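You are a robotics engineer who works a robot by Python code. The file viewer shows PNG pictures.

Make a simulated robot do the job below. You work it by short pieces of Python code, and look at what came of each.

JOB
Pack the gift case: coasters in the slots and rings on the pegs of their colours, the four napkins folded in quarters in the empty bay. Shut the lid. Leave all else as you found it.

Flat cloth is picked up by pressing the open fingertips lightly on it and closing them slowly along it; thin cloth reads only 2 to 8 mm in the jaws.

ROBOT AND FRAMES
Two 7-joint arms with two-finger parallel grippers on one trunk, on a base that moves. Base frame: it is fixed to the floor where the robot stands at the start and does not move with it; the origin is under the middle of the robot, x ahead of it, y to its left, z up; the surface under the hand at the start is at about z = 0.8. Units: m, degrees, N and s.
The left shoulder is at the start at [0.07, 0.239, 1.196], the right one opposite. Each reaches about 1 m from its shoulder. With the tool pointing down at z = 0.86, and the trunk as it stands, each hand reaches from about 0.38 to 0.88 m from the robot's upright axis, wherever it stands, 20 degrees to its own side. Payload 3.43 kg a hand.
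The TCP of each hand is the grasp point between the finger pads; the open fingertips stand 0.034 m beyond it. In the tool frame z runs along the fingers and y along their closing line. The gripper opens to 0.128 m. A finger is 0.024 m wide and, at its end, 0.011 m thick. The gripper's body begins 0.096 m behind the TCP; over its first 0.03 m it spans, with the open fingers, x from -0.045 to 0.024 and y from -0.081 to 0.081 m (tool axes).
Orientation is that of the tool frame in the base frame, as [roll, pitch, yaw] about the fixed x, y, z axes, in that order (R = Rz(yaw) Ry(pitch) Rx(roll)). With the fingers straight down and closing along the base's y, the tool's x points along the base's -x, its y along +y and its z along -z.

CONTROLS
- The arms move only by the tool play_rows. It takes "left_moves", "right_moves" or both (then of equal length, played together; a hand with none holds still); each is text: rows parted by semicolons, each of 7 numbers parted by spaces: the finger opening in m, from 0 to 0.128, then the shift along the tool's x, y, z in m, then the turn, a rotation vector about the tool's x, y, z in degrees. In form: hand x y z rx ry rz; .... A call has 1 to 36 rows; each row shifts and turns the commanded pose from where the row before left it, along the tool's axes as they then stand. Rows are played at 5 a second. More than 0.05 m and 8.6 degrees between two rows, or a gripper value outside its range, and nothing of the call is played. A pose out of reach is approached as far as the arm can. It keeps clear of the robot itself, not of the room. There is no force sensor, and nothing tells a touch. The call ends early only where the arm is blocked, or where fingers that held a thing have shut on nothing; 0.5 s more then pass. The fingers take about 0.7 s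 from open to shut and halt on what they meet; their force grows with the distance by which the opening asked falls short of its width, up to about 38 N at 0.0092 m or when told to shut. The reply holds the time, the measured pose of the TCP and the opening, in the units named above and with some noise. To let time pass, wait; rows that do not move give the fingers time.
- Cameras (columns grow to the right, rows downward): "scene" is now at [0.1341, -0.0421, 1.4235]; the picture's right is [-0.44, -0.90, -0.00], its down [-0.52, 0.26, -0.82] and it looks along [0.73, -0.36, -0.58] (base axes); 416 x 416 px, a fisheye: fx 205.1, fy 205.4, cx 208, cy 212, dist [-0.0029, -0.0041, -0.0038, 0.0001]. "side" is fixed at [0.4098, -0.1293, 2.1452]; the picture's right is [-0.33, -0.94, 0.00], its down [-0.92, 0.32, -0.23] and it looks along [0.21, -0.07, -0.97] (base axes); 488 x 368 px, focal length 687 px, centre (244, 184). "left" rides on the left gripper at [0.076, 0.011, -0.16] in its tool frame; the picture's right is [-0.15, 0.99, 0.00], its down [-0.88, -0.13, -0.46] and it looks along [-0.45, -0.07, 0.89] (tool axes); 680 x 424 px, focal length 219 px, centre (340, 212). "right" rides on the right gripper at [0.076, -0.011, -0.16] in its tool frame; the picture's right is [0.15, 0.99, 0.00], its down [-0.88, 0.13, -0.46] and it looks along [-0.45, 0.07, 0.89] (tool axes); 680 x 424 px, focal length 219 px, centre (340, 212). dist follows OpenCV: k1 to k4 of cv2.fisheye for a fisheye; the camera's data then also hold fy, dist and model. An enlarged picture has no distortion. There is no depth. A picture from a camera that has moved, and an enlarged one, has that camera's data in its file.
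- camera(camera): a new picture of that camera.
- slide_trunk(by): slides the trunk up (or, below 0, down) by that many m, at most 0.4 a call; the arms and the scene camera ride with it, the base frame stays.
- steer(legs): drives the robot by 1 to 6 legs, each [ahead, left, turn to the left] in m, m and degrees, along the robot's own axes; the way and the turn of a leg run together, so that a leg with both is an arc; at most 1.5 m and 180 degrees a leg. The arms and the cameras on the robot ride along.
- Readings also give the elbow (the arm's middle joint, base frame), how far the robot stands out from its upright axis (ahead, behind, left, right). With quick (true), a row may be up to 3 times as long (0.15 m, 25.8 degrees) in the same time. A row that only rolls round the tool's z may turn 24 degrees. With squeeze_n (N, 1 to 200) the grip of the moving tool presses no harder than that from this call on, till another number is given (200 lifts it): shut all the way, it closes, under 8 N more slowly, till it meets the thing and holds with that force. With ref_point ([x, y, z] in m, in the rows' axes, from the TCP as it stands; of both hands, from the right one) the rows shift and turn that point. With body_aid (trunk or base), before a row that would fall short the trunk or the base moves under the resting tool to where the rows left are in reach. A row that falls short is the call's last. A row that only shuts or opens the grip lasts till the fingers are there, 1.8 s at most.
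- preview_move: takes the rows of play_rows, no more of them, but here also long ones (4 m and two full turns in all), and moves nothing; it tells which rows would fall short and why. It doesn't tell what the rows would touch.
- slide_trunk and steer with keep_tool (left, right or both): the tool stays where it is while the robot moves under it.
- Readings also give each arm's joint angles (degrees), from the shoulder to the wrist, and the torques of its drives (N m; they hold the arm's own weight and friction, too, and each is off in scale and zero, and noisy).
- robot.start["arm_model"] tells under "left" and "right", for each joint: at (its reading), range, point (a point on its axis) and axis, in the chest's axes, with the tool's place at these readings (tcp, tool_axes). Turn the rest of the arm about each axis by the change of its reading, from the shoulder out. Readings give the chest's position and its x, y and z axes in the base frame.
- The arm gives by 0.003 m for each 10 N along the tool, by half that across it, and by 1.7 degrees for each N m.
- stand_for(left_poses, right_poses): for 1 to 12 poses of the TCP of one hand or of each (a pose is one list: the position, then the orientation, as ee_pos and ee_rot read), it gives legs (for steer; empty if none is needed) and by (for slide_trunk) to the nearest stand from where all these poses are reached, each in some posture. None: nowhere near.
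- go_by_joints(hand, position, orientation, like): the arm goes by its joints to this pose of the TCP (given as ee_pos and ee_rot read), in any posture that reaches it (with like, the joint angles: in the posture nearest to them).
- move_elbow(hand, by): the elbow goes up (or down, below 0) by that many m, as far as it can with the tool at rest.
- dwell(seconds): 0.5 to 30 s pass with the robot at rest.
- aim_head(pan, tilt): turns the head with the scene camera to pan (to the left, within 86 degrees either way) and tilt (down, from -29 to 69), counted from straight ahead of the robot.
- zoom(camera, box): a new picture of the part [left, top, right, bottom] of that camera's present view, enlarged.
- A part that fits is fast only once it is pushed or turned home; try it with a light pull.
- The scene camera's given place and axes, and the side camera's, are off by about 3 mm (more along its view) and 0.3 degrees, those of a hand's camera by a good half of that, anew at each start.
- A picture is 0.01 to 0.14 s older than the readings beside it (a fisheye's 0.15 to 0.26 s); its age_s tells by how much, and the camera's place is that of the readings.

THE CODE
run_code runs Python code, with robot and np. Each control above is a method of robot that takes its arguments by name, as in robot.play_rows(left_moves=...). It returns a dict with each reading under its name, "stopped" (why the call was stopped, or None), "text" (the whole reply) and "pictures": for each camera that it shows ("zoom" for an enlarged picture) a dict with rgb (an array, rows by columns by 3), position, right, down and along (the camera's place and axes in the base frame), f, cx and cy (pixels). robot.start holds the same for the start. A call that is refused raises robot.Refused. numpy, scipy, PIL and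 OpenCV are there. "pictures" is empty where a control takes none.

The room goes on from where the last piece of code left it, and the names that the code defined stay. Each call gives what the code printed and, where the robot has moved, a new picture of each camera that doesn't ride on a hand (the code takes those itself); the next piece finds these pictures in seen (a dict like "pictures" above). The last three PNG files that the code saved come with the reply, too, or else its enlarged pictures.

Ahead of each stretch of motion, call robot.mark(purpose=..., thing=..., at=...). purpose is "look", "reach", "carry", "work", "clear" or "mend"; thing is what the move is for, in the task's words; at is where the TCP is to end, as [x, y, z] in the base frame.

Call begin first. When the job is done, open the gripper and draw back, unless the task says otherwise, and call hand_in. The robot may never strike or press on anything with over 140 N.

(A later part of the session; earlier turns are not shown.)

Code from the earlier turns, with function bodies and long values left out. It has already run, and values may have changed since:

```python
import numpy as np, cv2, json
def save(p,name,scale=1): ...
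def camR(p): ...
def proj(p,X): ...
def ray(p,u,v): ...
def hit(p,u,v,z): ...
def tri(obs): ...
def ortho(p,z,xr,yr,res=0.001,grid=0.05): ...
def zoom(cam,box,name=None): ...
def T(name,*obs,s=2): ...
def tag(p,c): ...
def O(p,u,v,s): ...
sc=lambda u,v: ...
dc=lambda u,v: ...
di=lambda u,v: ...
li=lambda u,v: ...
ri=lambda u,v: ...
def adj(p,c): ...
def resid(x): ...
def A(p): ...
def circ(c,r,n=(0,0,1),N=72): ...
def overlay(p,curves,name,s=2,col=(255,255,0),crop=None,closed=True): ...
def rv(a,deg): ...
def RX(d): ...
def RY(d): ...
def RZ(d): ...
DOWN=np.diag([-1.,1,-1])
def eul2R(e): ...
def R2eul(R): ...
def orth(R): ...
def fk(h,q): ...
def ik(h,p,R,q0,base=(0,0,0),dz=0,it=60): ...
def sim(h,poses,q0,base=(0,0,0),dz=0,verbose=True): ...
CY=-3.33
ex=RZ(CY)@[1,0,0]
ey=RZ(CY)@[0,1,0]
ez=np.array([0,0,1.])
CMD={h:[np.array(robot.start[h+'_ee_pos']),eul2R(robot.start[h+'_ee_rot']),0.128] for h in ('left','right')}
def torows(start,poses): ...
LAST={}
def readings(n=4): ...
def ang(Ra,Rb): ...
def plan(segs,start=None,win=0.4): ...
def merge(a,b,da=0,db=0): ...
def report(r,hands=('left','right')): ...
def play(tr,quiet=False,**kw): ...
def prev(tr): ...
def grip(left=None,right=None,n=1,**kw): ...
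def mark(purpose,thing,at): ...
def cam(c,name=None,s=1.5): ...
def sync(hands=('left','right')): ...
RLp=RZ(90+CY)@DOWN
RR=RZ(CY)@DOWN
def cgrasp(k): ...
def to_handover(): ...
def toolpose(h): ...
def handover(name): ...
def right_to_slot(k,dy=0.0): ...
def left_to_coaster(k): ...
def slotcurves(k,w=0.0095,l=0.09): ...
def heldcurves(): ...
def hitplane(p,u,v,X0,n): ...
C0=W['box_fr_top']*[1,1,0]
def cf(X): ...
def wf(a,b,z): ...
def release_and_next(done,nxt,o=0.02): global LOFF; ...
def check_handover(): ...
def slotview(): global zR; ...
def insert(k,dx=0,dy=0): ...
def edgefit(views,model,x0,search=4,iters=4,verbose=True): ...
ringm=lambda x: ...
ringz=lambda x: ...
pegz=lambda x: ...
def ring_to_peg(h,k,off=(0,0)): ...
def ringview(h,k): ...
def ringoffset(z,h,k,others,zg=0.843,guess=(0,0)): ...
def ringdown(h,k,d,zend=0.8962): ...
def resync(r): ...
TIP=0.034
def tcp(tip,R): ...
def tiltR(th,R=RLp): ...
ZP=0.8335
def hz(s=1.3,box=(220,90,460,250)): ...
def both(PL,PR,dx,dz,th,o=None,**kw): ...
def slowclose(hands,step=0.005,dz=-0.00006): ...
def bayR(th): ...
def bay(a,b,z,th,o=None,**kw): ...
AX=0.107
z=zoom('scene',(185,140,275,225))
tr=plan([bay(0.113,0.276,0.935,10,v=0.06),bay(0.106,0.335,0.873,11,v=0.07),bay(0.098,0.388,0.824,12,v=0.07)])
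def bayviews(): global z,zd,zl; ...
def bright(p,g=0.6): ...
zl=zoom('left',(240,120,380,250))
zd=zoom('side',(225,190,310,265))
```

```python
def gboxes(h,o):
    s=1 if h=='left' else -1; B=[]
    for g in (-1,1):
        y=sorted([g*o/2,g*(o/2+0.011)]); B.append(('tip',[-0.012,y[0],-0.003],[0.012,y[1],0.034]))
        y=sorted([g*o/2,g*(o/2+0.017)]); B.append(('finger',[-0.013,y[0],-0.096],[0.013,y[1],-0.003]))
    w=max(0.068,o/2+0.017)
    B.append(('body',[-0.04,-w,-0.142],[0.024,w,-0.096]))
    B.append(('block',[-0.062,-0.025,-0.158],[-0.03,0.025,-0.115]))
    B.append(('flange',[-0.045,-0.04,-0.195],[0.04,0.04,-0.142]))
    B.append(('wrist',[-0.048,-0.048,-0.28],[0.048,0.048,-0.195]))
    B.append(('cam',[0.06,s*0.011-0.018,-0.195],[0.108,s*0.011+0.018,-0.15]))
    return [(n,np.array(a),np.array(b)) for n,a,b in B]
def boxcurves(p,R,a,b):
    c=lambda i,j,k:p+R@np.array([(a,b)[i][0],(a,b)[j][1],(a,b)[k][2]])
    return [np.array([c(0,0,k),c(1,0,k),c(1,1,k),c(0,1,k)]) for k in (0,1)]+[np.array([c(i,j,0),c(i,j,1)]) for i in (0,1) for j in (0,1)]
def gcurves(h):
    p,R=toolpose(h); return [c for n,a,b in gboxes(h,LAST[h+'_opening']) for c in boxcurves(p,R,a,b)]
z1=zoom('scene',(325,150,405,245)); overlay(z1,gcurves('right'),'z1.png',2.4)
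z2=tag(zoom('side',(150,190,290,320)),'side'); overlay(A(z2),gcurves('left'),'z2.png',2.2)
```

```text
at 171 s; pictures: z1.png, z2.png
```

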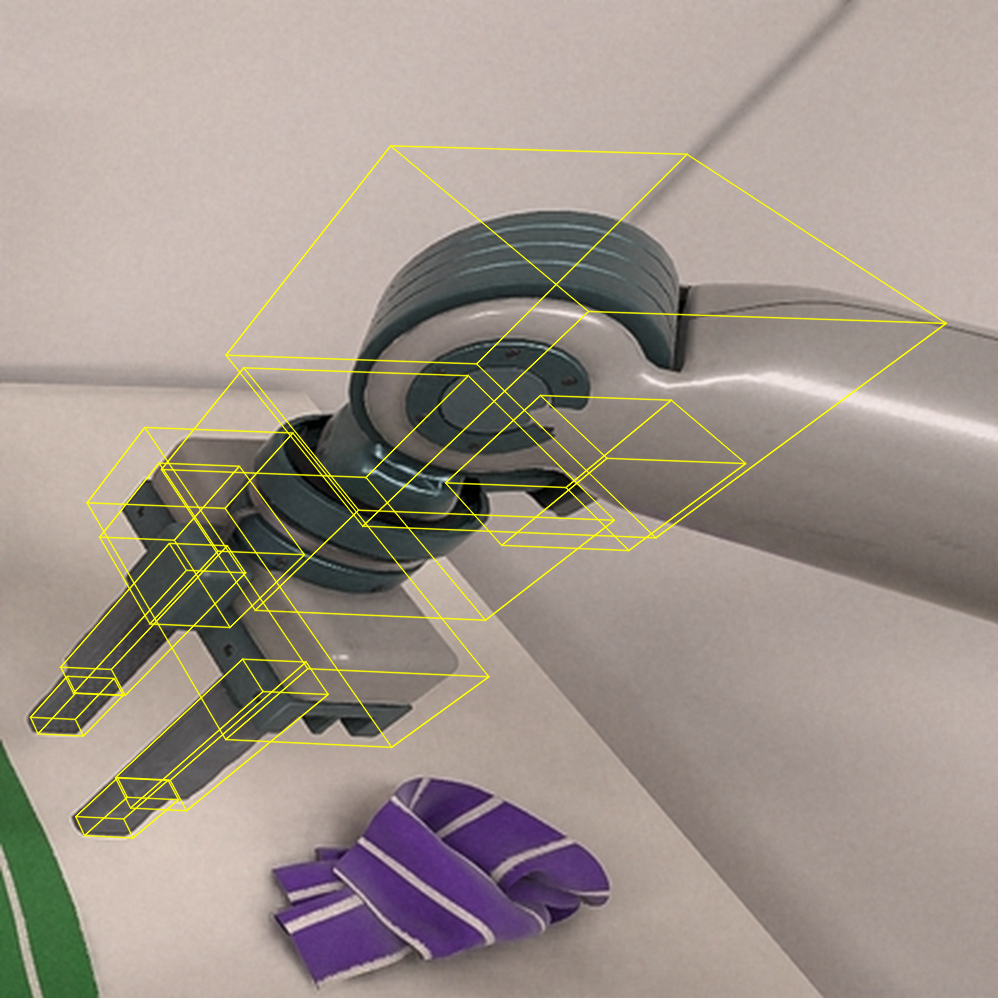

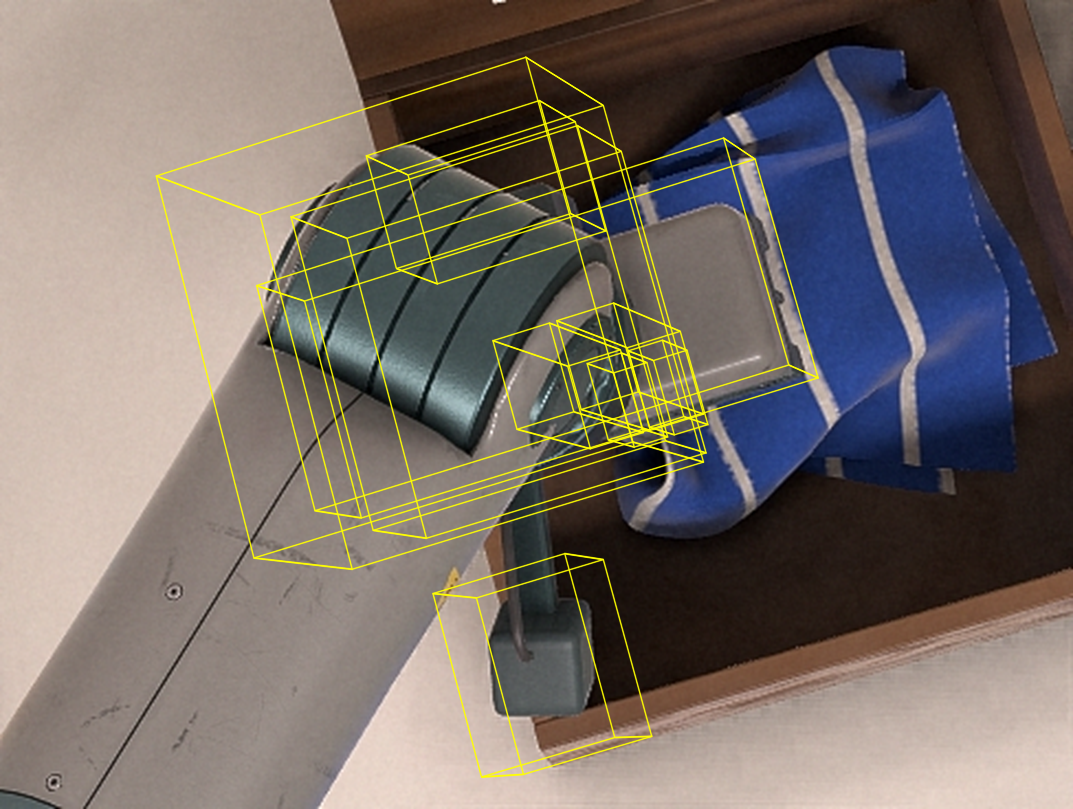

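```python
def gboxes(h,o):
    s=1 if h=='left' else -1; B=[]
    for g in (-1,1):
        y=sorted([g*o/2,g*(o/2+0.011)]); B.append(('tip',[-0.012,y[0],-0.003],[0.012,y[1],0.034]))
        y=sorted([g*o/2,g*(o/2+0.017)]); B.append(('finger',[-0.013,y[0],-0.096],[0.013,y[1],-0.003]))
    w=max(0.065,o/2+0.017)
    B.append(('body',[-0.025,-w,-0.138],[0.025,w,-0.096]))
    B.append(('block',[-0.046,-0.022,-0.148],[-0.024,0.022,-0.105]))
    B.append(('flange',[-0.036,-0.036,-0.195],[0.036,0.036,-0.138]))
    B.append(('wrist',[-0.041,-0.041,-0.278],[0.041,0.041,-0.195]))
    B.append(('cam',[0.062,s*0.011-0.015,-0.19],[0.10,s*0.011+0.015,-0.15]))
    return [(n,np.array(a),np.array(b)) for n,a,b in B]
def bpts(a,b,st=0.008):
    g=[np.linspace(a[i],b[i],max(2,int(np.ceil((b[i]-a[i])/st))+1)) for i in range(3)]
    P=np.stack(np.meshgrid(*g,indexing='ij'),-1).reshape(-1,3)
    return P[((np.abs(P-a)<1e-9)|(np.abs(P-b)<1e-9)).any(1)]
def sdbox(P,a,b):
    q=np.maximum(a-P,P-b); return np.linalg.norm(np.maximum(q,0),axis=1)+np.minimum(q.max(1),0)
RC=RZ(CY)
ENV=[('front',[0,0,0.8],[0.008,0.45,0.899]),('back',[0.198,0,0.8],[0.206,0.45,0.899]),('leftwall',[0,0.442,0.8],[0.206,0.45,0.899]),('rightwall',[0,0,0.8],[0.206,0.008,0.899]),('divider',[0,0.25,0.8],[0.2,0.257,0.881]),('floor',[0,0,0.8],[0.2,0.45,0.809]),('rings',[0.038,0.02,0.8],[0.081,0.238,0.88]),('coasters',[0.105,0.036,0.8],[0.193,0.222,0.897]),('table',[-0.32,-0.48,0.7],[0.32,0.92,0.8]),('wall',[0.325,-0.6,0],[0.4,1.5,2]),('board',[0.035,0.63,0.8],[0.26,0.85,0.833])]
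LID={'ang':101.6}
def clear(tr,step=1,skip=()):
    hs=list(tr); n=len(tr[hs[0]]); best={}
    for i in list(range(0,n,step))+[n-1]:
        st={h:(tr[h][i] if h in tr else tuple(CMD[h])) for h in ('left','right')}
        PP={h:[(nm,st[h][0]+bpts(a,b)@st[h][1].T) for nm,a,b in gboxes(h,st[h][2])] for h in st}
        for h in hs:
            for nm,P in PP[h]:
                Q=(P-C0)@RC
                for en,a,b in ENV:
                    if en in skip: continue
                    d=sdbox(Q,np.array(a),np.array(b)).min()
                    if d<best.get((h,en),(9,))[0]: best[(h,en)]=(d,nm,i)
                if 'lid' not in skip:
                    t=np.radians(LID['ang']); u=np.array([-np.cos(t),0,np.sin(t)]); w=np.array([np.sin(t),0,np.cos(t)])
                    D=Q-[0.206,0,0.9]; L=np.stack([D@u,D[:,1],D@w],1)
                    d=min(sdbox(L,np.array([0,0,0]),np.array([0.208,0.45,0.008])).min(),sdbox(L,np.array([0.2,0.195,0]),np.array([0.232,0.257,0.008])).min())
                    if d<best.get((h,'lid'),(9,))[0]: best[(h,'lid')]=(d,nm,i)
        for nm,P in PP['left']:
            Q=(P-st['right'][0])@st['right'][1]
            for n2,a,b in gboxes('right',st['right'][2]):
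                d=sdbox(Q,a,b).min()
                if d<best.get('hands',(9,))[0]: best['hands']=(d,nm+'/'+n2,i)
    print('clearance mm:',[(k,round(v[0]*1000),v[1],v[2]) for k,v in sorted(best.items(),key=lambda kv:kv[1][0]) if v[0]<0.035])
def R2h(lean,pitch): return rv(ey,-pitch)@rv(ex,-lean)@RLp   # lean>0: top toward +Y; pitch>0: top toward the robot
def H(a,b,z,lean,pitch,o=None):
    R=R2h(lean,pitch); return (tcp(wf(a,b,z),R),R,o)
a=plan([bay(0.10,0.372,0.87,12,v=0.08),bay(0.10,0.345,0.97,10,v=0.12),dict(left=H(0.11,0.365,0.99,8,10))])
b=plan([dict(right=H(-0.05,0.10,1.0,-15,5,0.035)),dict(right=H(0.11,0.285,1.05,-27,10,0.035))])
tr=merge(a,b,db=max(0,len(a['left'])-len(b['right'])+1)); prev(tr); clear(tr)
fin={'left':[H(0.11,0.365,0.99,8,10,0.002)],'right':[H(0.11,0.325,0.99,-27,10,0.035)]}; clear(fin)
print(robot.preview_move(**{h+'_moves':torows(CMD[h],tr[h][::3]+[tr[h][-1]]+fin[h]) for h in tr})['text'])
```

```text
22 rows; every row is in reach
clearance mm: [(('left', 'floor'), 17, 'tip', 0), (('left', 'leftwall'), 22, 'finger', 0), (('left', 'table'), 26, 'tip', 0), ('hands', 30, 'cam/block', 21)]
clearance mm: [('hands', 15, 'cam/block', 0)]
every row is in reach
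at 171 s; pictures: scene, side
```

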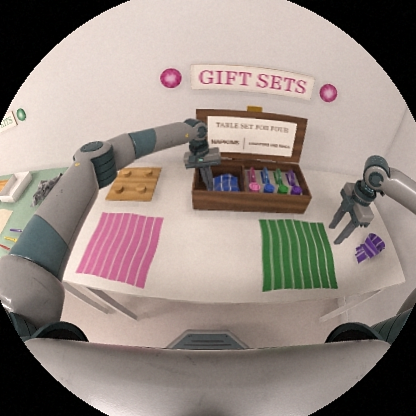

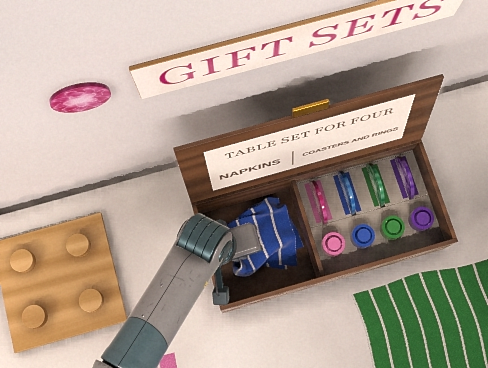

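```python
print(LAST['t'],np.round(CMD['left'][0],4),CMD['left'][2],np.round(CMD['right'][0],4),CMD['right'][2])
a=plan([bay(0.10,0.372,0.87,12,v=0.08),bay(0.10,0.345,0.97,10,v=0.12),dict(left=H(0.11,0.365,0.99,11,10))])
b=plan([dict(right=H(-0.05,0.10,1.0,-15,5,0.035)),dict(right=H(0.11,0.285,1.05,-28,10,0.035))])
tr=merge(a,b,db=max(0,len(a['left'])-len(b['right'])+1)); prev(tr); clear(tr)
mark('mend','blue napkin',tr['left'][-1][0])
play(tr)
zl=zoom('left',(240,60,440,240)); save(bright(zl,0.8),'l.png',1.6)
zr=zoom('right',(240,80,440,260)); save(bright(zr,0.8),'r.png',1.6)
z=zoom('scene',(190,130,265,205)); save(z,'z1.png',2.2)
```

```text
171.4 [ 0.5775 -0.1702  0.8573] 0.0 [ 0.28 -0.58  0.94] 0.05
22 rows; every row is in reach
clearance mm: [(('left', 'floor'), 16, 'tip', 0), (('left', 'leftwall'), 22, 'finger', 0), (('left', 'table'), 25, 'tip', 0)]
left pos [ 0.5805 -0.1935  1.0233] err mm [-1.8  0.6  0.4] rot err 0.2 open 0.0022 q [ 99  10 -97  68 -82  74 -37] elb [0.328, 0.121, 1.258]
right pos [ 0.5762 -0.2964  1.0799] err mm [-0.8 -0.   0.3] rot err 0.3 open 0.0368 q [ 95  34 -84  80 104 -72 -44] elb [0.272, -0.617, 1.232]
t 176.2 stopped None
at 176 s; pictures: scene, side, l.png, r.png, z1.png
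```

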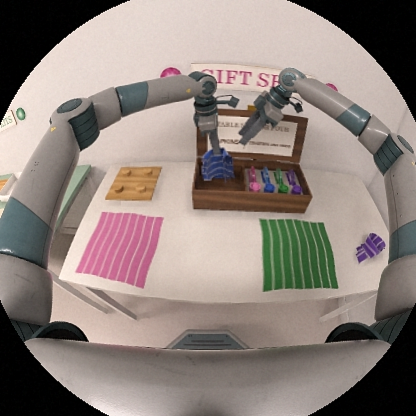

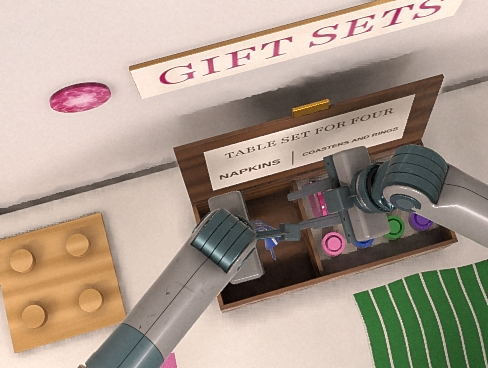

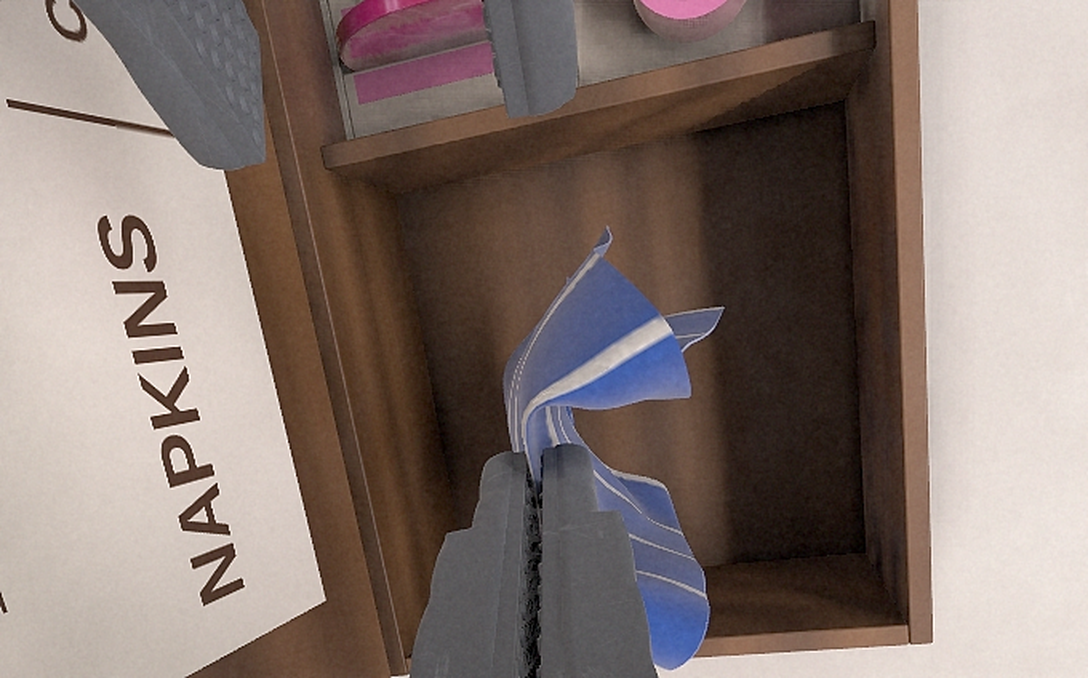

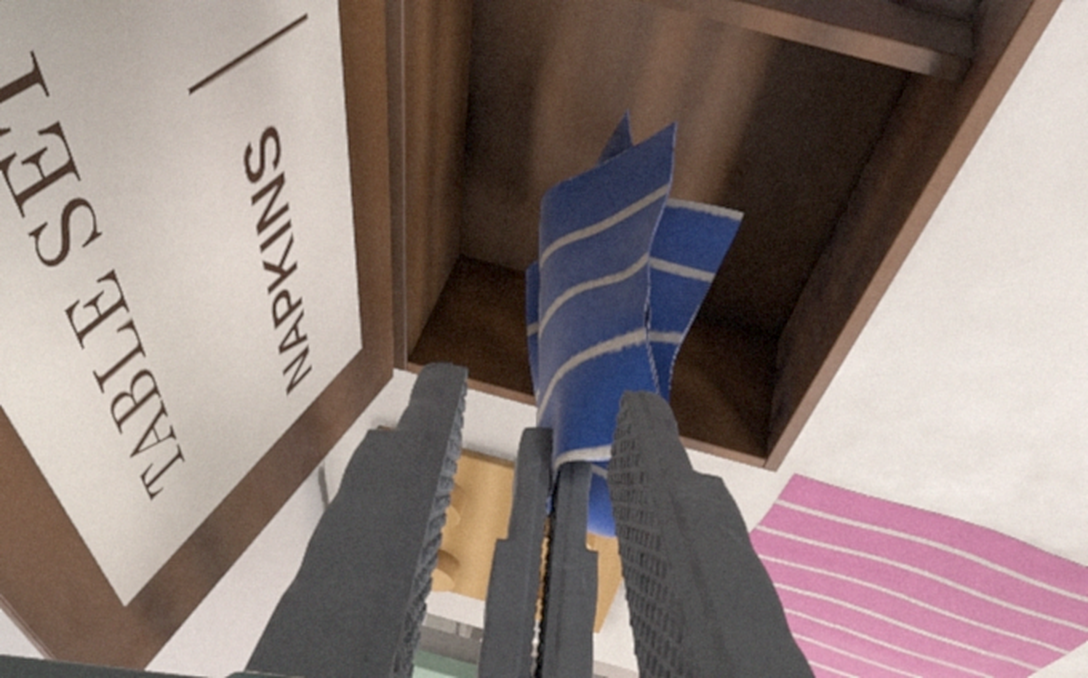

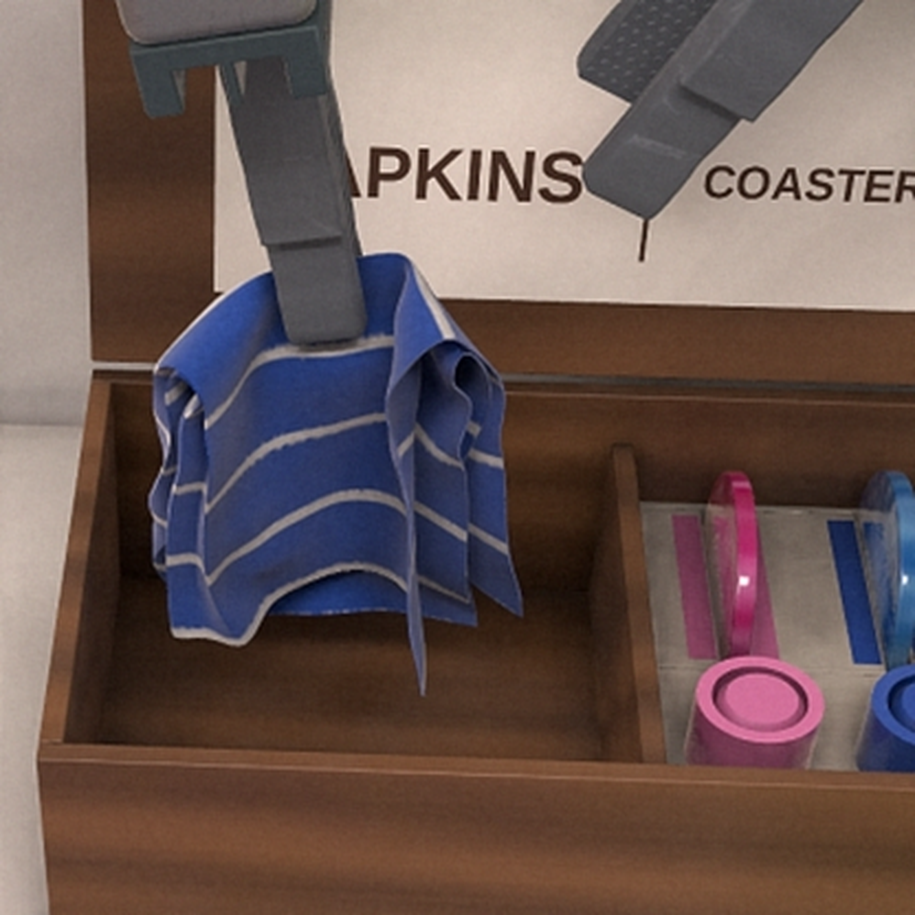

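```python
p_,R_=toolpose('left'); tipw=p_+TIP*R_[:,2]; print('tips',np.round(cf(tipw),3))
for nm,obs in (('stripe end',[(z,448/2.2,338/2.2),(zl,668/1.6,325/1.6)]),('bend',[(z,402/2.2,256/2.2),(zl,535/1.6,405/1.6)]),('corner front',[(z,423/2.2,693/2.2),(zl,723/1.6,308/1.6),(zr,743/1.6,214/1.6)]),('corner back',[(z,522/2.2,616/2.2),(zl,608/1.6,229/1.6),(zr,676/1.6,124/1.6)]),('corner inner',[(z,476/2.2,624/2.2),(zr,627/1.6,113/1.6)]),('left top',[(z,160/2.2,370/2.2),(zl,690/1.6,660/1.6)]),('left bottom',[(z,172/2.2,633/2.2),(zl,668/1.6,490/1.6)]),('edge next stripe',[(z,495/2.2,385/2.2),(zl,600/1.6,255/1.6),(zr,645/1.6,333/1.6)])):
    X,res=tri(obs); print(nm,np.round(cf(X)-cf(tipw),3),res)
```

```text
tips [0.108 0.365 0.99 ]
stripe end [-0.036 -0.034  0.014] [0.0011 0.0011]
bend [-0.006 -0.021  0.022] [0.002 0.002]
corner front [-0.048 -0.036 -0.115] [0.0012 0.0014 0.0007]
corner back [-0.012 -0.069 -0.111] [0.0005 0.001  0.0007]
corner inner [ 0.009 -0.055 -0.134] [0. 0.]
left top [-0.031  0.051 -0.004] [0.0014 0.0014]
left bottom [-0.019  0.04  -0.122] [0.0121 0.0121]
edge next stripe [-0.02  -0.052 -0.012] [0.0019 0.0019 0.0004]
at 176 s; pictures: none, as the robot has not moved
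```

```python
qL=LAST['left_joint angles']; qR=LAST['right_joint angles']
B2=(-0.165,-0.29,0)
f=lambda s:(s['left'][0],s['left'][1])
sim('left',[f(bay(0.105,0.38,0.98,11)),f(bay(0.105,0.42,0.95,11)),f(bay(0.105,0.36,0.875,6)),f(bay(0.105,0.305,0.824,-8)),f(bay(0.105,0.305,0.93,-3))],qL,B2)
print('green fold 1')
def sideR(th): return rv(ex,-th)@RR
for h,P,q in (('left',np.array([0.20,-0.48,0.8]),qL),('right',np.array([0.38,-0.49,0.8]),qR)):
    q=sim(h,[(tcp(P+0.1*ez,RR),RR),(tcp(P,RR),RR),(tcp(P+0.06*ey+0.128*ez,sideR(10)),sideR(10)),(tcp(P+0.19*ey+0.012*ez,sideR(30)),sideR(30))],q,B2)
    s=1 if h=='left' else -1
    sim(h,[(tcp(np.array([0.30,-0.345+s*0.04,0.8]),R2h(s*13,0)),R2h(s*13,0)),H(0.18,0.35+s*0.04,1.05,s*13,15)[:2],H(0.185,0.35+s*0.04,0.94,s*13,15)[:2],H(0.065,0.35+s*0.04,0.824,s*13,12)[:2]],q,B2)
```

```text
left [ 0.584 -0.179  1.013] q [  95   21  -91   64  -78   85 -141] err 0.0000 elbow [0.32 0.07 1.23]
left [ 0.586 -0.139  0.983] q [  92   24  -92   65  -79   84 -144] err 0.0000 elbow [0.31 0.1  1.21]
left [ 0.583 -0.202  0.909] q [  88   16  -96   62  -84   80 -138] err 0.0001 elbow [0.33 0.04 1.18]
left [ 0.579 -0.265  0.858] q [  86    1 -103   50  -90   83 -134] err 0.0002 elbow [ 0.33 -0.07  1.16]
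left [ 0.579 -0.262  0.964] q [  94    6  -98   56  -85   88 -134] err 0.0001 elbow [ 0.34 -0.04  1.22]
green fold 1
left [ 0.2   -0.48   0.934] q [ 97 -12 -99 105 -86  78 -67] err 0.0000 elbow [ 0.32 -0.17  1.24]
left [ 0.2   -0.48   0.834] q [  88  -13 -108  102  -96   73  -66] err 0.0001 elbow [ 0.32 -0.18  1.17]
left [ 0.204 -0.414  0.961] q [100   2 -99 121 -90  69 -64] err 0.0000 elbow [ 0.33 -0.07  1.26]
left [ 0.212 -0.273  0.841] q [  82   34 -111  135 -121   48  -75] err 0.0000 elbow [0.27 0.17 1.13]
left [ 0.3   -0.297  0.833] q [  76   24  -96  117 -106   73    2] err 0.0000 elbow [0.3  0.09 1.1 ]
left [ 0.651 -0.172  1.082] q [ 96  20 -84  59 -87  81 -56] err 0.0000 elbow [0.32 0.07 1.24]
left [ 0.656 -0.172  0.972] q [ 88  21 -86  60 -91  72 -56] err 0.0001 elbow [0.32 0.07 1.18]
left [ 0.538 -0.165  0.856] q [  80   32  -92   88 -100   65  -38] err 0.0000 elbow [0.28 0.15 1.13]
right [ 0.38  -0.49   0.934] q [  96   42 -102  115   91  -81   75] err 0.0002 elbow [ 0.24 -0.79  1.22]
right [ 0.38  -0.49   0.834] q [  87   41 -107  111   81  -74   75] err 0.0001 elbow [ 0.25 -0.79  1.17]
right [ 0.384 -0.424  0.961] q [  99   28 -103  109   94  -89   83] err 0.0000 elbow [ 0.3  -0.7   1.25]
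right [ 0.392 -0.283  0.841] q [  89   -4 -113   80   92  -97   87] err 0.0000 elbow [ 0.33 -0.47  1.18]
right [ 0.3   -0.393  0.833] q [  91   36 -116  125   75  -56    5] err 0.0001 elbow [ 0.27 -0.76  1.19]
right [ 0.645 -0.267  1.082] q [ 103    5 -100   52  104  -71  -42] err 0.0000 elbow [ 0.33 -0.54  1.29]
right [ 0.65  -0.267  0.972] q [  95    6 -104   54   99  -63  -41] err 0.0001 elbow [ 0.34 -0.54  1.23]
right [ 0.532 -0.26   0.856] q [  92   12 -112   82   87  -53  -16] err 0.0000 elbow [ 0.33 -0.59  1.2 ]
at 176 s; pictures: none, as the robot has not moved
```

```python
b=plan([dict(right=(np.array([0.385,-0.36,0.99]),RR,0.045))])
a=plan([bay(0.108,0.385,0.985,11)])
tr=merge(a,b,da=3); prev(tr); clear(tr)
mark('mend','blue napkin',tr['left'][-1][0])
play(tr)
r=robot.steer(legs=[[0,-0.13,0]],keep_tool='left'); resync(r)
zl=zoom('left',(220,60,460,240)); save(bright(zl,0.8),'l.png',1.6)
z=zoom('scene',(150,135,240,220)); save(z,'z1.png',2.2)
```

```text
16 rows; every row is in reach
clearance mm: []
left pos [ 0.5858 -0.1743  1.0187] err mm [-1.5  0.   0.3] rot err 0.3 open 0.0022 q [  95    7  -90   55  -78   85 -136] elb [0.333, 0.1, 1.234]
right pos [ 0.3843 -0.3594  0.9905] err mm [-0.7  0.6  0.5] rot err 0.2 open 0.0458 q [ 102   42 -100  114   96  -84   74] elb [0.236, -0.664, 1.26]
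t 180.3 stopped None
base [-0.1673, -0.2875, -0.6] chest [-0.1605, -0.2881, 1.1965] [0.81, 0.3, 0.44, 0.58]
left pos [ 0.5863 -0.1743  1.0187] err mm [0. 0. 0.] rot err 0.0 open 0.0022 q [  95   22  -90   64  -79   86 -141] elb [0.315, 0.077, 1.2301]
right pos [ 0.383  -0.4888  0.9906] err mm [0. 0. 0.] rot err 0.0 open 0.0458 q [ 102   42 -100  114   96  -84   74] elb [0.233, -0.793, 1.26]
t 183.6 stopped None
at 184 s; pictures: scene, side, l.png, z1.png
```

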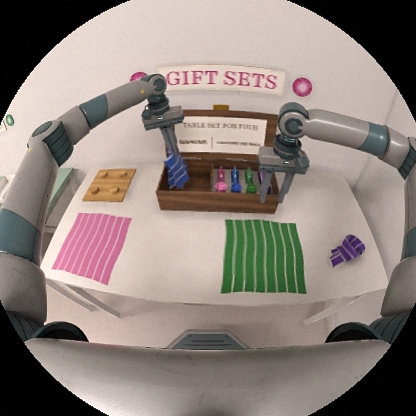

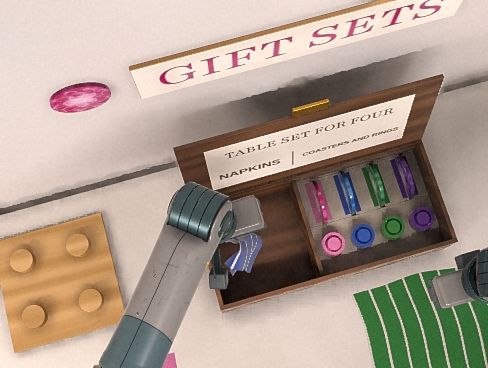

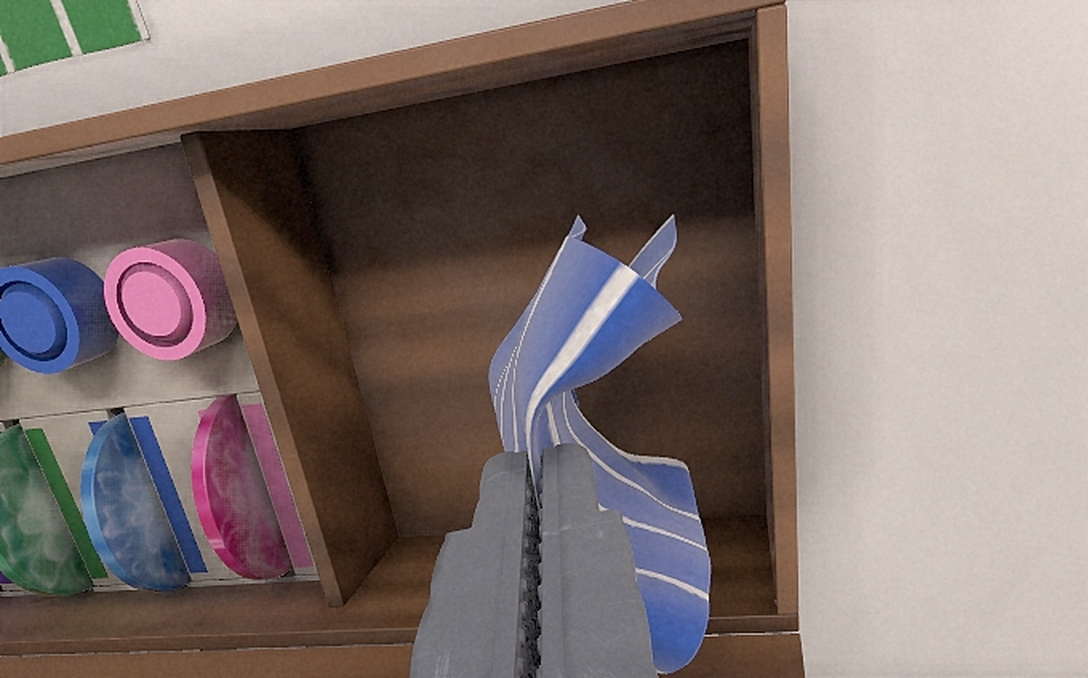

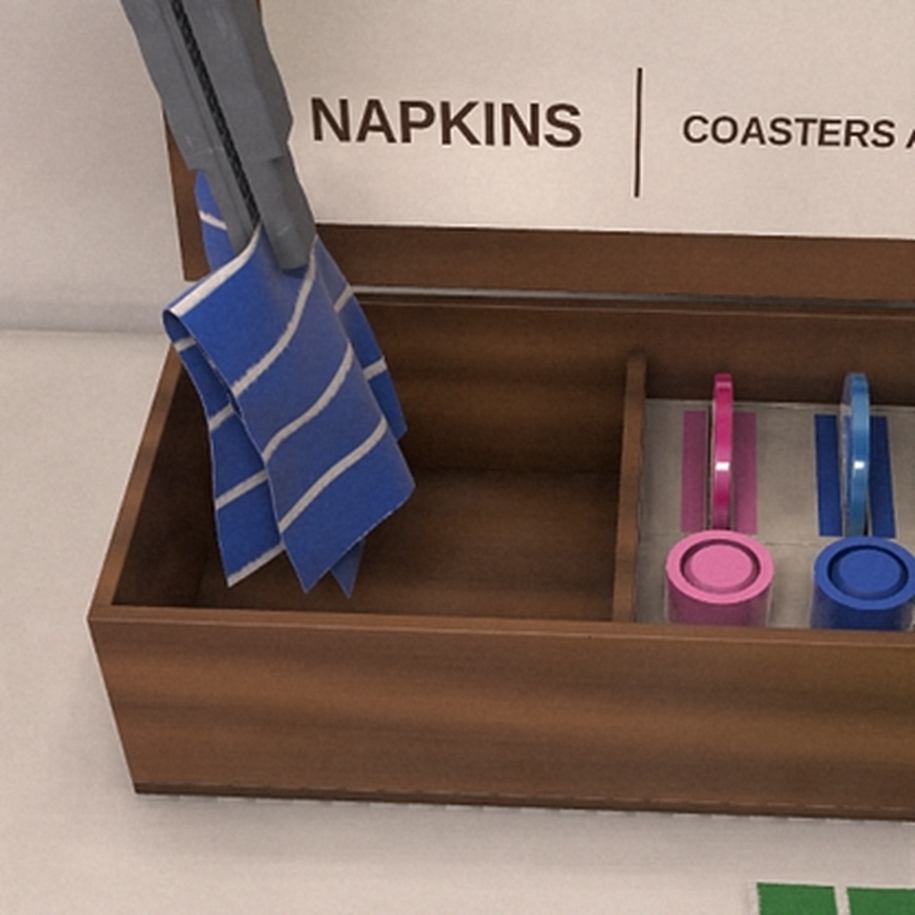

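```python
tr=plan([bay(0.106,0.424,0.955,11,v=0.07),bay(0.106,0.408,0.925,11,v=0.06),bay(0.106,0.357,0.873,9,v=0.07),bay(0.106,0.303,0.826,2,v=0.07)])
prev(tr); clear(tr)
mark('mend','blue napkin',tr['left'][-1][0])
play(tr)
def bayviews(lb=(220,60,500,260)):
    global zl,z,zd
    zl=zoom('left',lb); save(bright(zl,0.7),'l.png',1.6)
    c=proj(seen_scene(),wf(0.1,0.35,0.86)); z=zoom('scene',(c[0]-42,c[1]-48,c[0]+42,c[1]+36)); save(bright(z,0.8),'z1.png',2)
    zd=zoom('side',(185,175,335,320)); save(bright(zd,0.7),'z2.png',1.8)
def seen_scene(): return cam('scene')
bayviews()
```

```text
19 rows; every row is in reach
clearance mm: [(('left', 'floor'), 17, 'tip', 18), (('left', 'table'), 26, 'tip', 18), (('left', 'divider'), 30, 'finger', 18), (('left', 'leftwall'), 34, 'tip', 7)]
left pos [ 0.5806 -0.2623  0.8603] err mm [ 0.4 -0.9  0.3] rot err 0.2 open 0.0022 q [  85    8  -97   56  -89   79 -135] elb [0.332, -0.025, 1.153]
t 188.9 stopped None
at 189 s; pictures: scene, side, l.png, z1.png, z2.png
```

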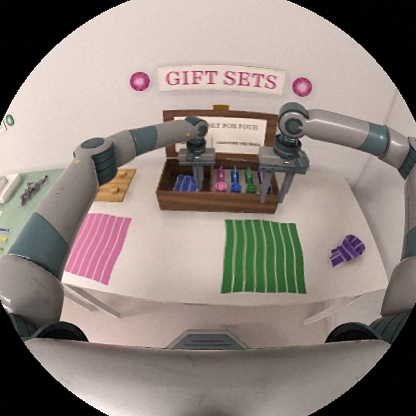

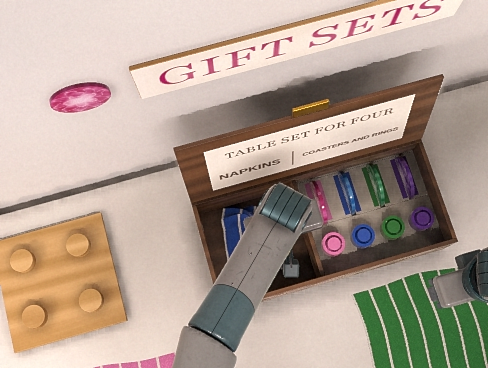

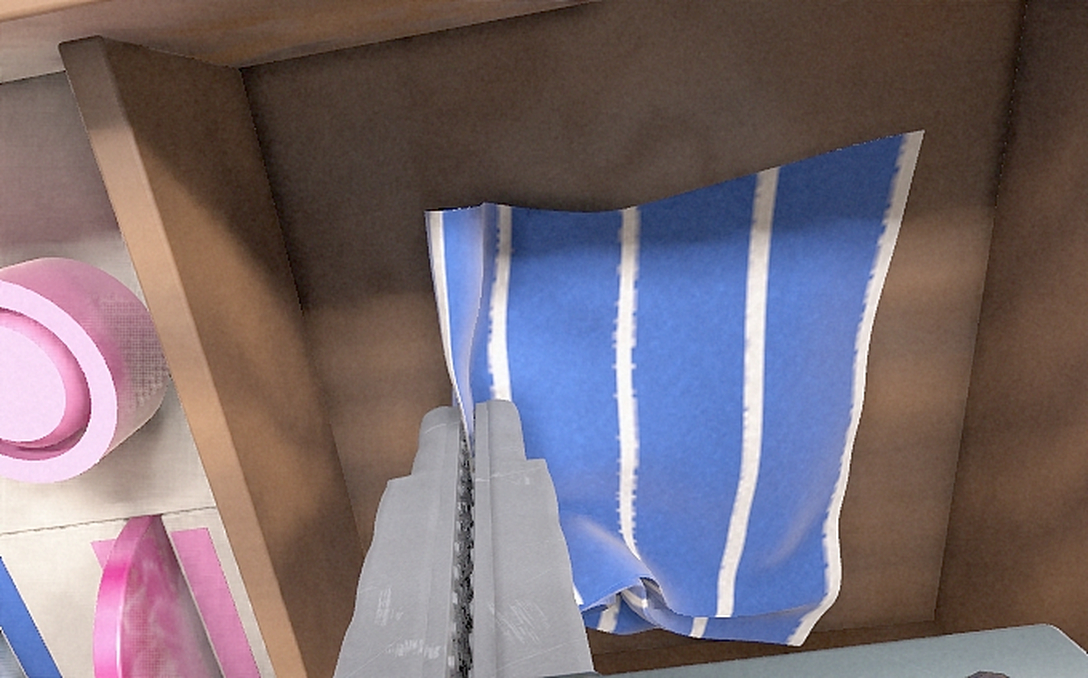

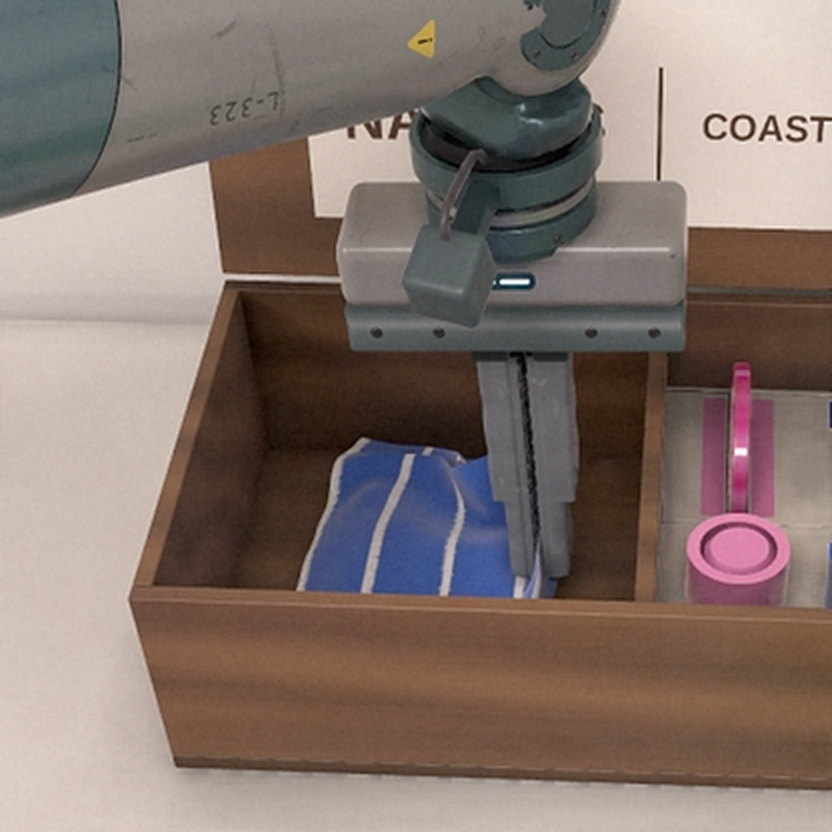

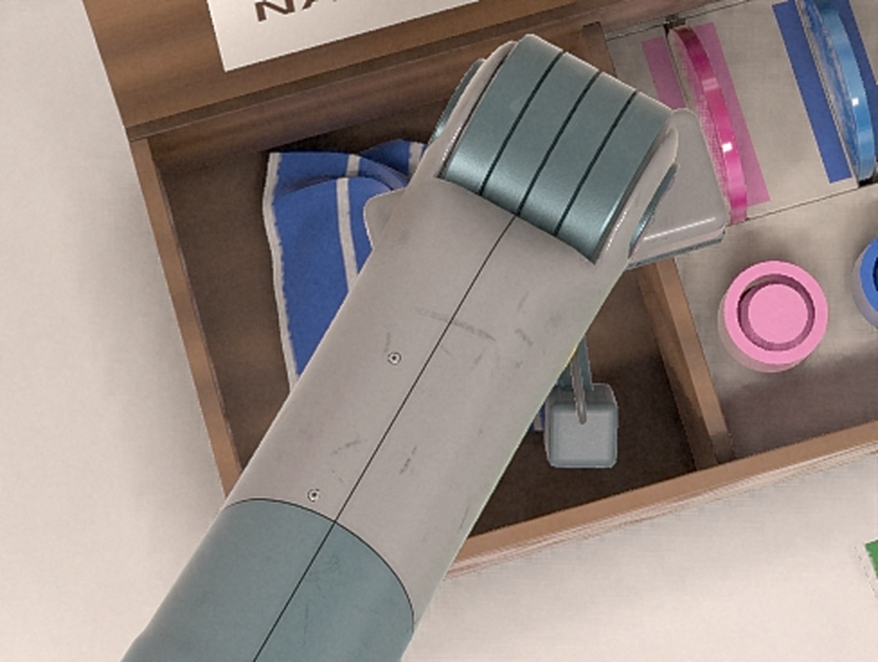

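```python
mark('clear','blue napkin',[0.2,-0.48,0.95])
GN=np.array([0.20,-0.48,0.8])
tr=plan([bay(0.106,0.302,0.822,-8,T=0.5),bay(0.106,0.301,0.824,-9,o=0.02,T=0.6),bay(0.106,0.297,0.85,-8,o=0.022,v=0.06),bay(0.10,0.30,0.93,-4,o=0.03,v=0.15),dict(left=(np.array([0.33,-0.27,0.975]),RR,0.045))])
prev(tr); clear(tr)
play(tr)
c=proj(seen_scene(),wf(0.1,0.35,0.86)); z=zoom('scene',(c[0]-42,c[1]-48,c[0]+42,c[1]+36)); save(bright(z,0.8),'z1.png',2)
zd=tag(zoom('side',(185,175,335,320)),'side'); save(bright(zd,0.7),'z2.png',2)
pR=cam('right'); save(ortho(pR,0.801,(0.1,0.48),(-0.68,-0.3),0.0004),'o1.png')
```

```text
18 rows; every row is in reach
clearance mm: [(('left', 'divider'), 8, 'finger', 7), (('left', 'floor'), 12, 'tip', 4), (('left', 'table'), 21, 'tip', 4), (('left', 'rings'), 29, 'finger', 6), (('left', 'front'), 35, 'tip', 13)]
left pos [ 0.331  -0.2718  0.9744] err mm [ 1.  -1.8 -0.6] rot err 0.1 open 0.0451 q [ 96  20 -94 114 -86  86 -89] elb [0.318, 0.067, 1.237]
t 193.7 stopped None
at 194 s; pictures: scene, side, z1.png, z2.png, o1.png
```

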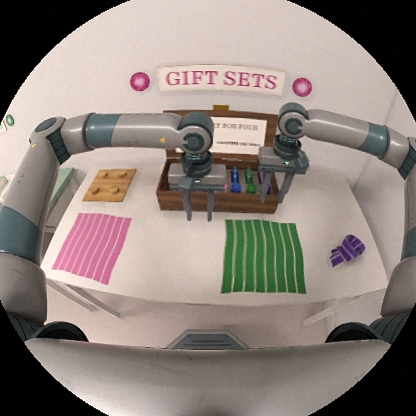

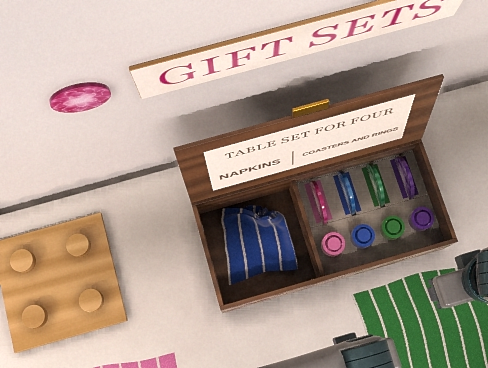

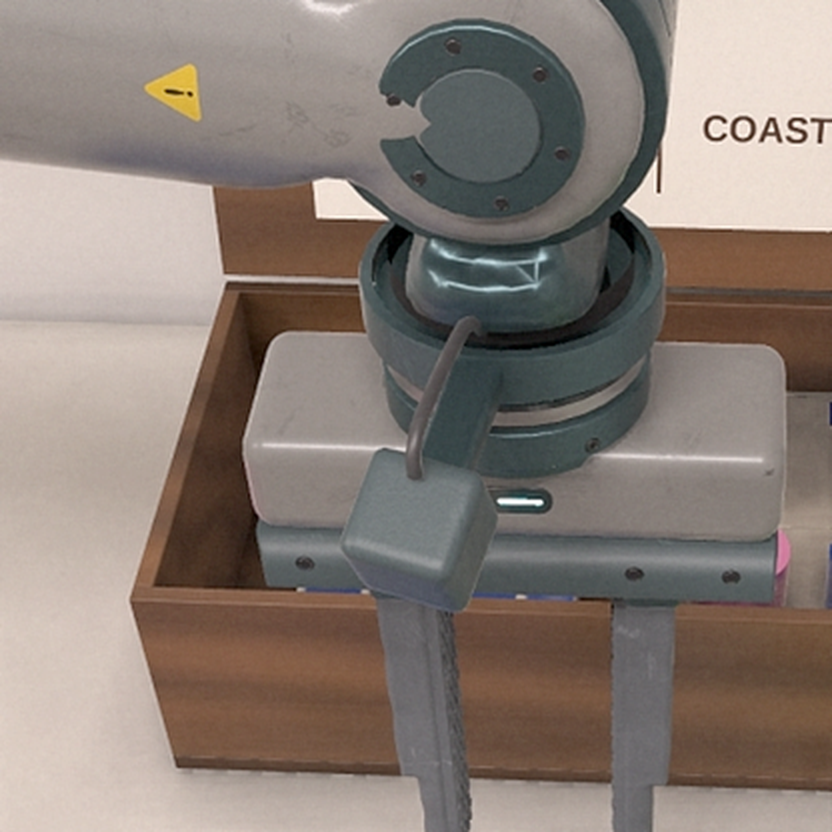

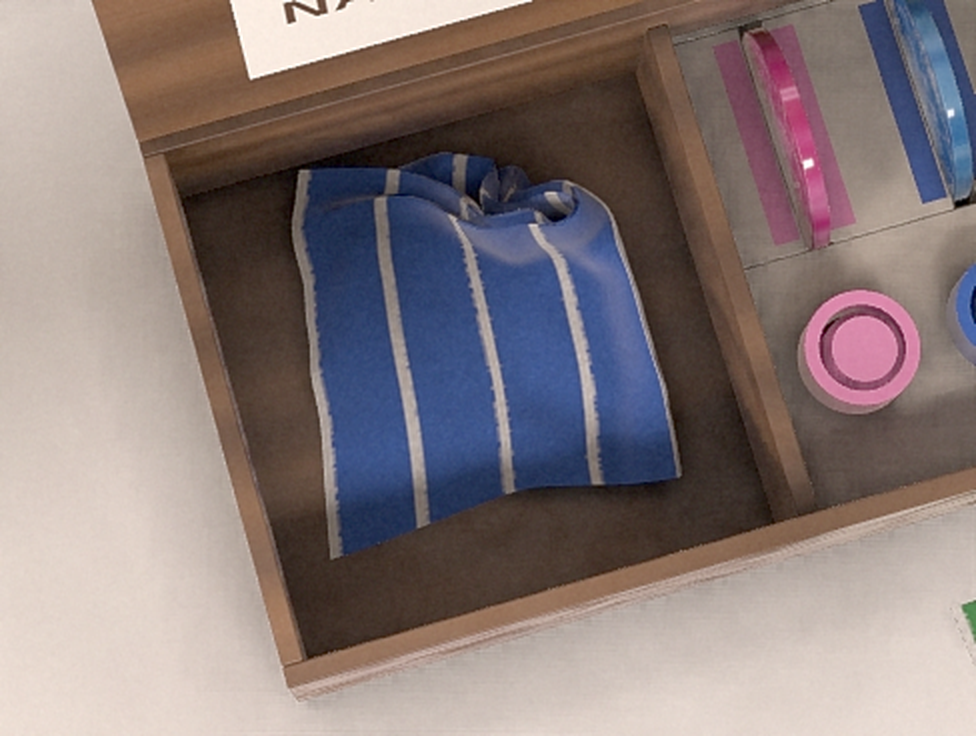

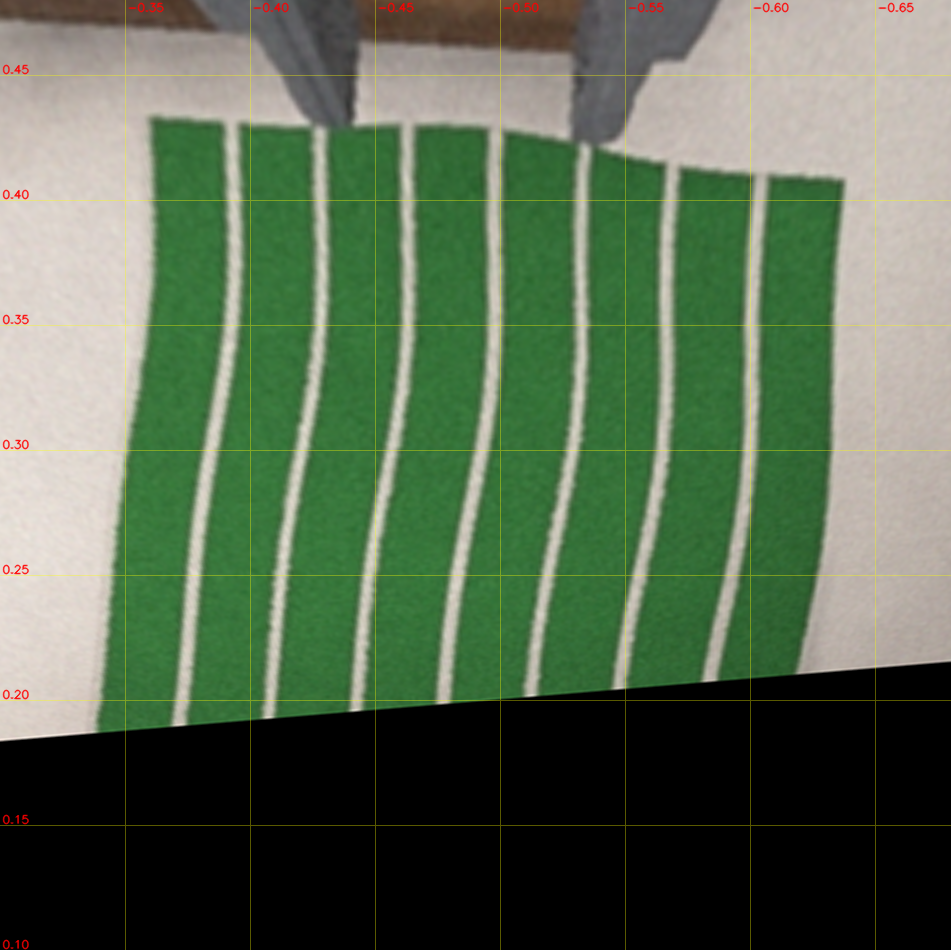

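```python
pL=cam('left'); zs=zoom('scene',(210,205,320,305))
o1=ortho(zs,0.801,(0.1,0.48),(-0.68,-0.3),0.0006); o2=ortho(pL,0.801,(0.1,0.48),(-0.68,-0.3),0.0006); save(np.hstack([o1,o2]),'o1.png')
save(bright({'rgb':ortho(A(zd),0.815,(0.46,0.70),(-0.34,-0.10),0.0004)},0.7),'o2.png')
```

```text
at 194 s; pictures: o1.png, o2.png
```

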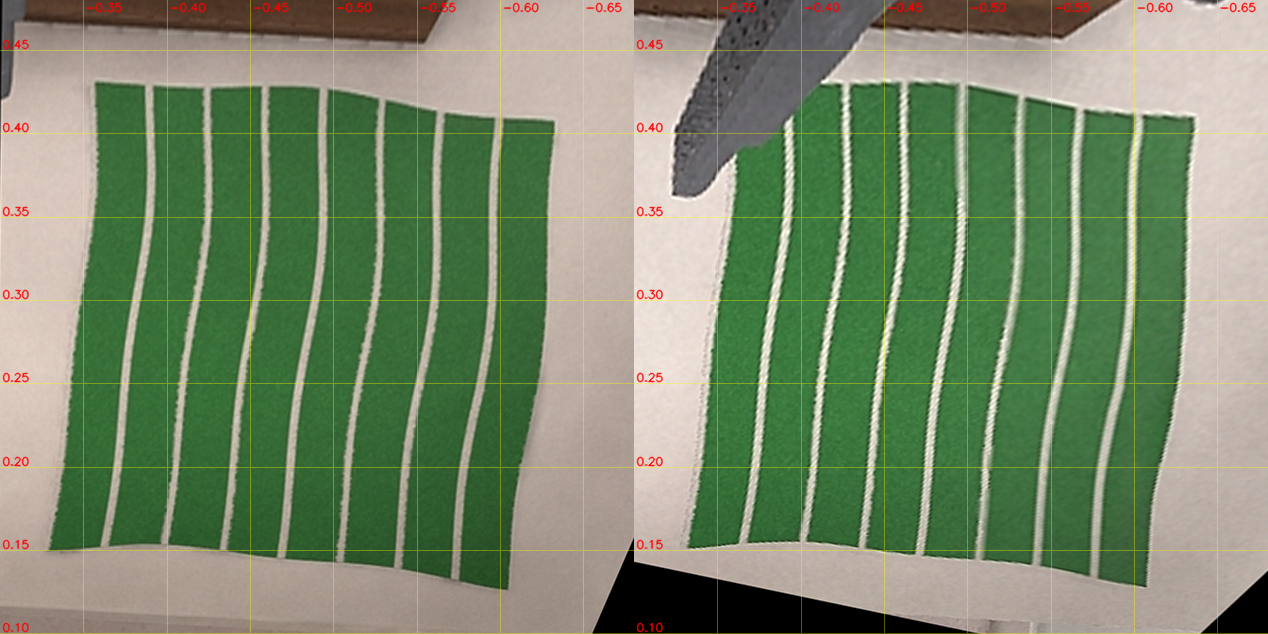

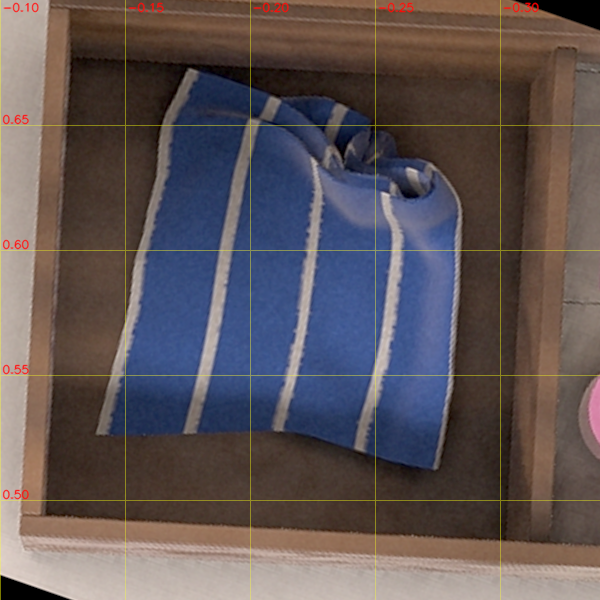

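```python
def slowclose(hands,step=0.005,dv=None):
    o0=max(CMD[h][2] for h in hands); n=int(np.ceil((o0-0.01)/step)); tr={}
    dv=np.zeros(3) if dv is None else np.asarray(dv)
    for h in hands:
        os_=list(np.linspace(CMD[h][2],0.0135,n)[1:])+[0.0]
        tr[h]=[(CMD[h][0]+dv*(i+1),CMD[h][1],o) for i,o in enumerate(os_)]
        tr[h].append((tr[h][-1][0],CMD[h][1],0.0))
    return play(tr,squeeze_n=200)
PN=np.array([0.187,-0.472,0.8]); PF=np.array([0.386,-0.495,0.8]); Rg=RZ(-5)@DOWN
mark('reach','green napkin',[*PN[:2],ZP])
tr=plan([dict(left=([*PN[:2],0.89],Rg,0.042),right=([*PF[:2],0.89],Rg,0.042)),dict(left=([*PN[:2],0.85],),right=([*PF[:2],0.85],),v=0.14),dict(left=([*PN[:2],ZP],),right=([*PF[:2],ZP],),v=0.04)])
prev(tr); clear(tr,skip=('table',))
play(tr)
mark('work','green napkin',CMD['left'][0])
slowclose(['left','right'],dv=0.0006*ex)
a,b=hz(box=(190,60,490,260))
z=zoom('scene',(200,195,330,315)); save(z,'z1.png',2)
```

```text
12 rows; every row is in reach
clearance mm: []
left pos [ 0.1875 -0.4747  0.8356] err mm [ 0.5 -2.7  2.1] rot err 0.3 open 0.0422 q [  83  -12 -105  105 -100   79  -66] elb [0.314, -0.17, 1.145]
right pos [ 0.3863 -0.4952  0.8352] err mm [ 0.3 -0.2  1.7] rot err 0.1 open 0.0426 q [  87   41 -106  110   81  -74   75] elb [0.244, -0.786, 1.173]
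t 196.4 stopped None
left pos [ 0.1915 -0.4751  0.8356] err mm [ 0.3 -2.9  2.1] rot err 0.2 open 0.0016 q [  83  -11 -105  104 -100   79  -67] elb [0.315, -0.167, 1.144]
right pos [ 0.3896 -0.4956  0.8352] err mm [-0.6 -0.4  1.7] rot err 0.3 open 0.0019 q [  87   41 -106  109   81  -74   74] elb [0.244, -0.785, 1.172]
t 208.7 stopped None
at 209 s; pictures: scene, side, hz.png, z1.png
```

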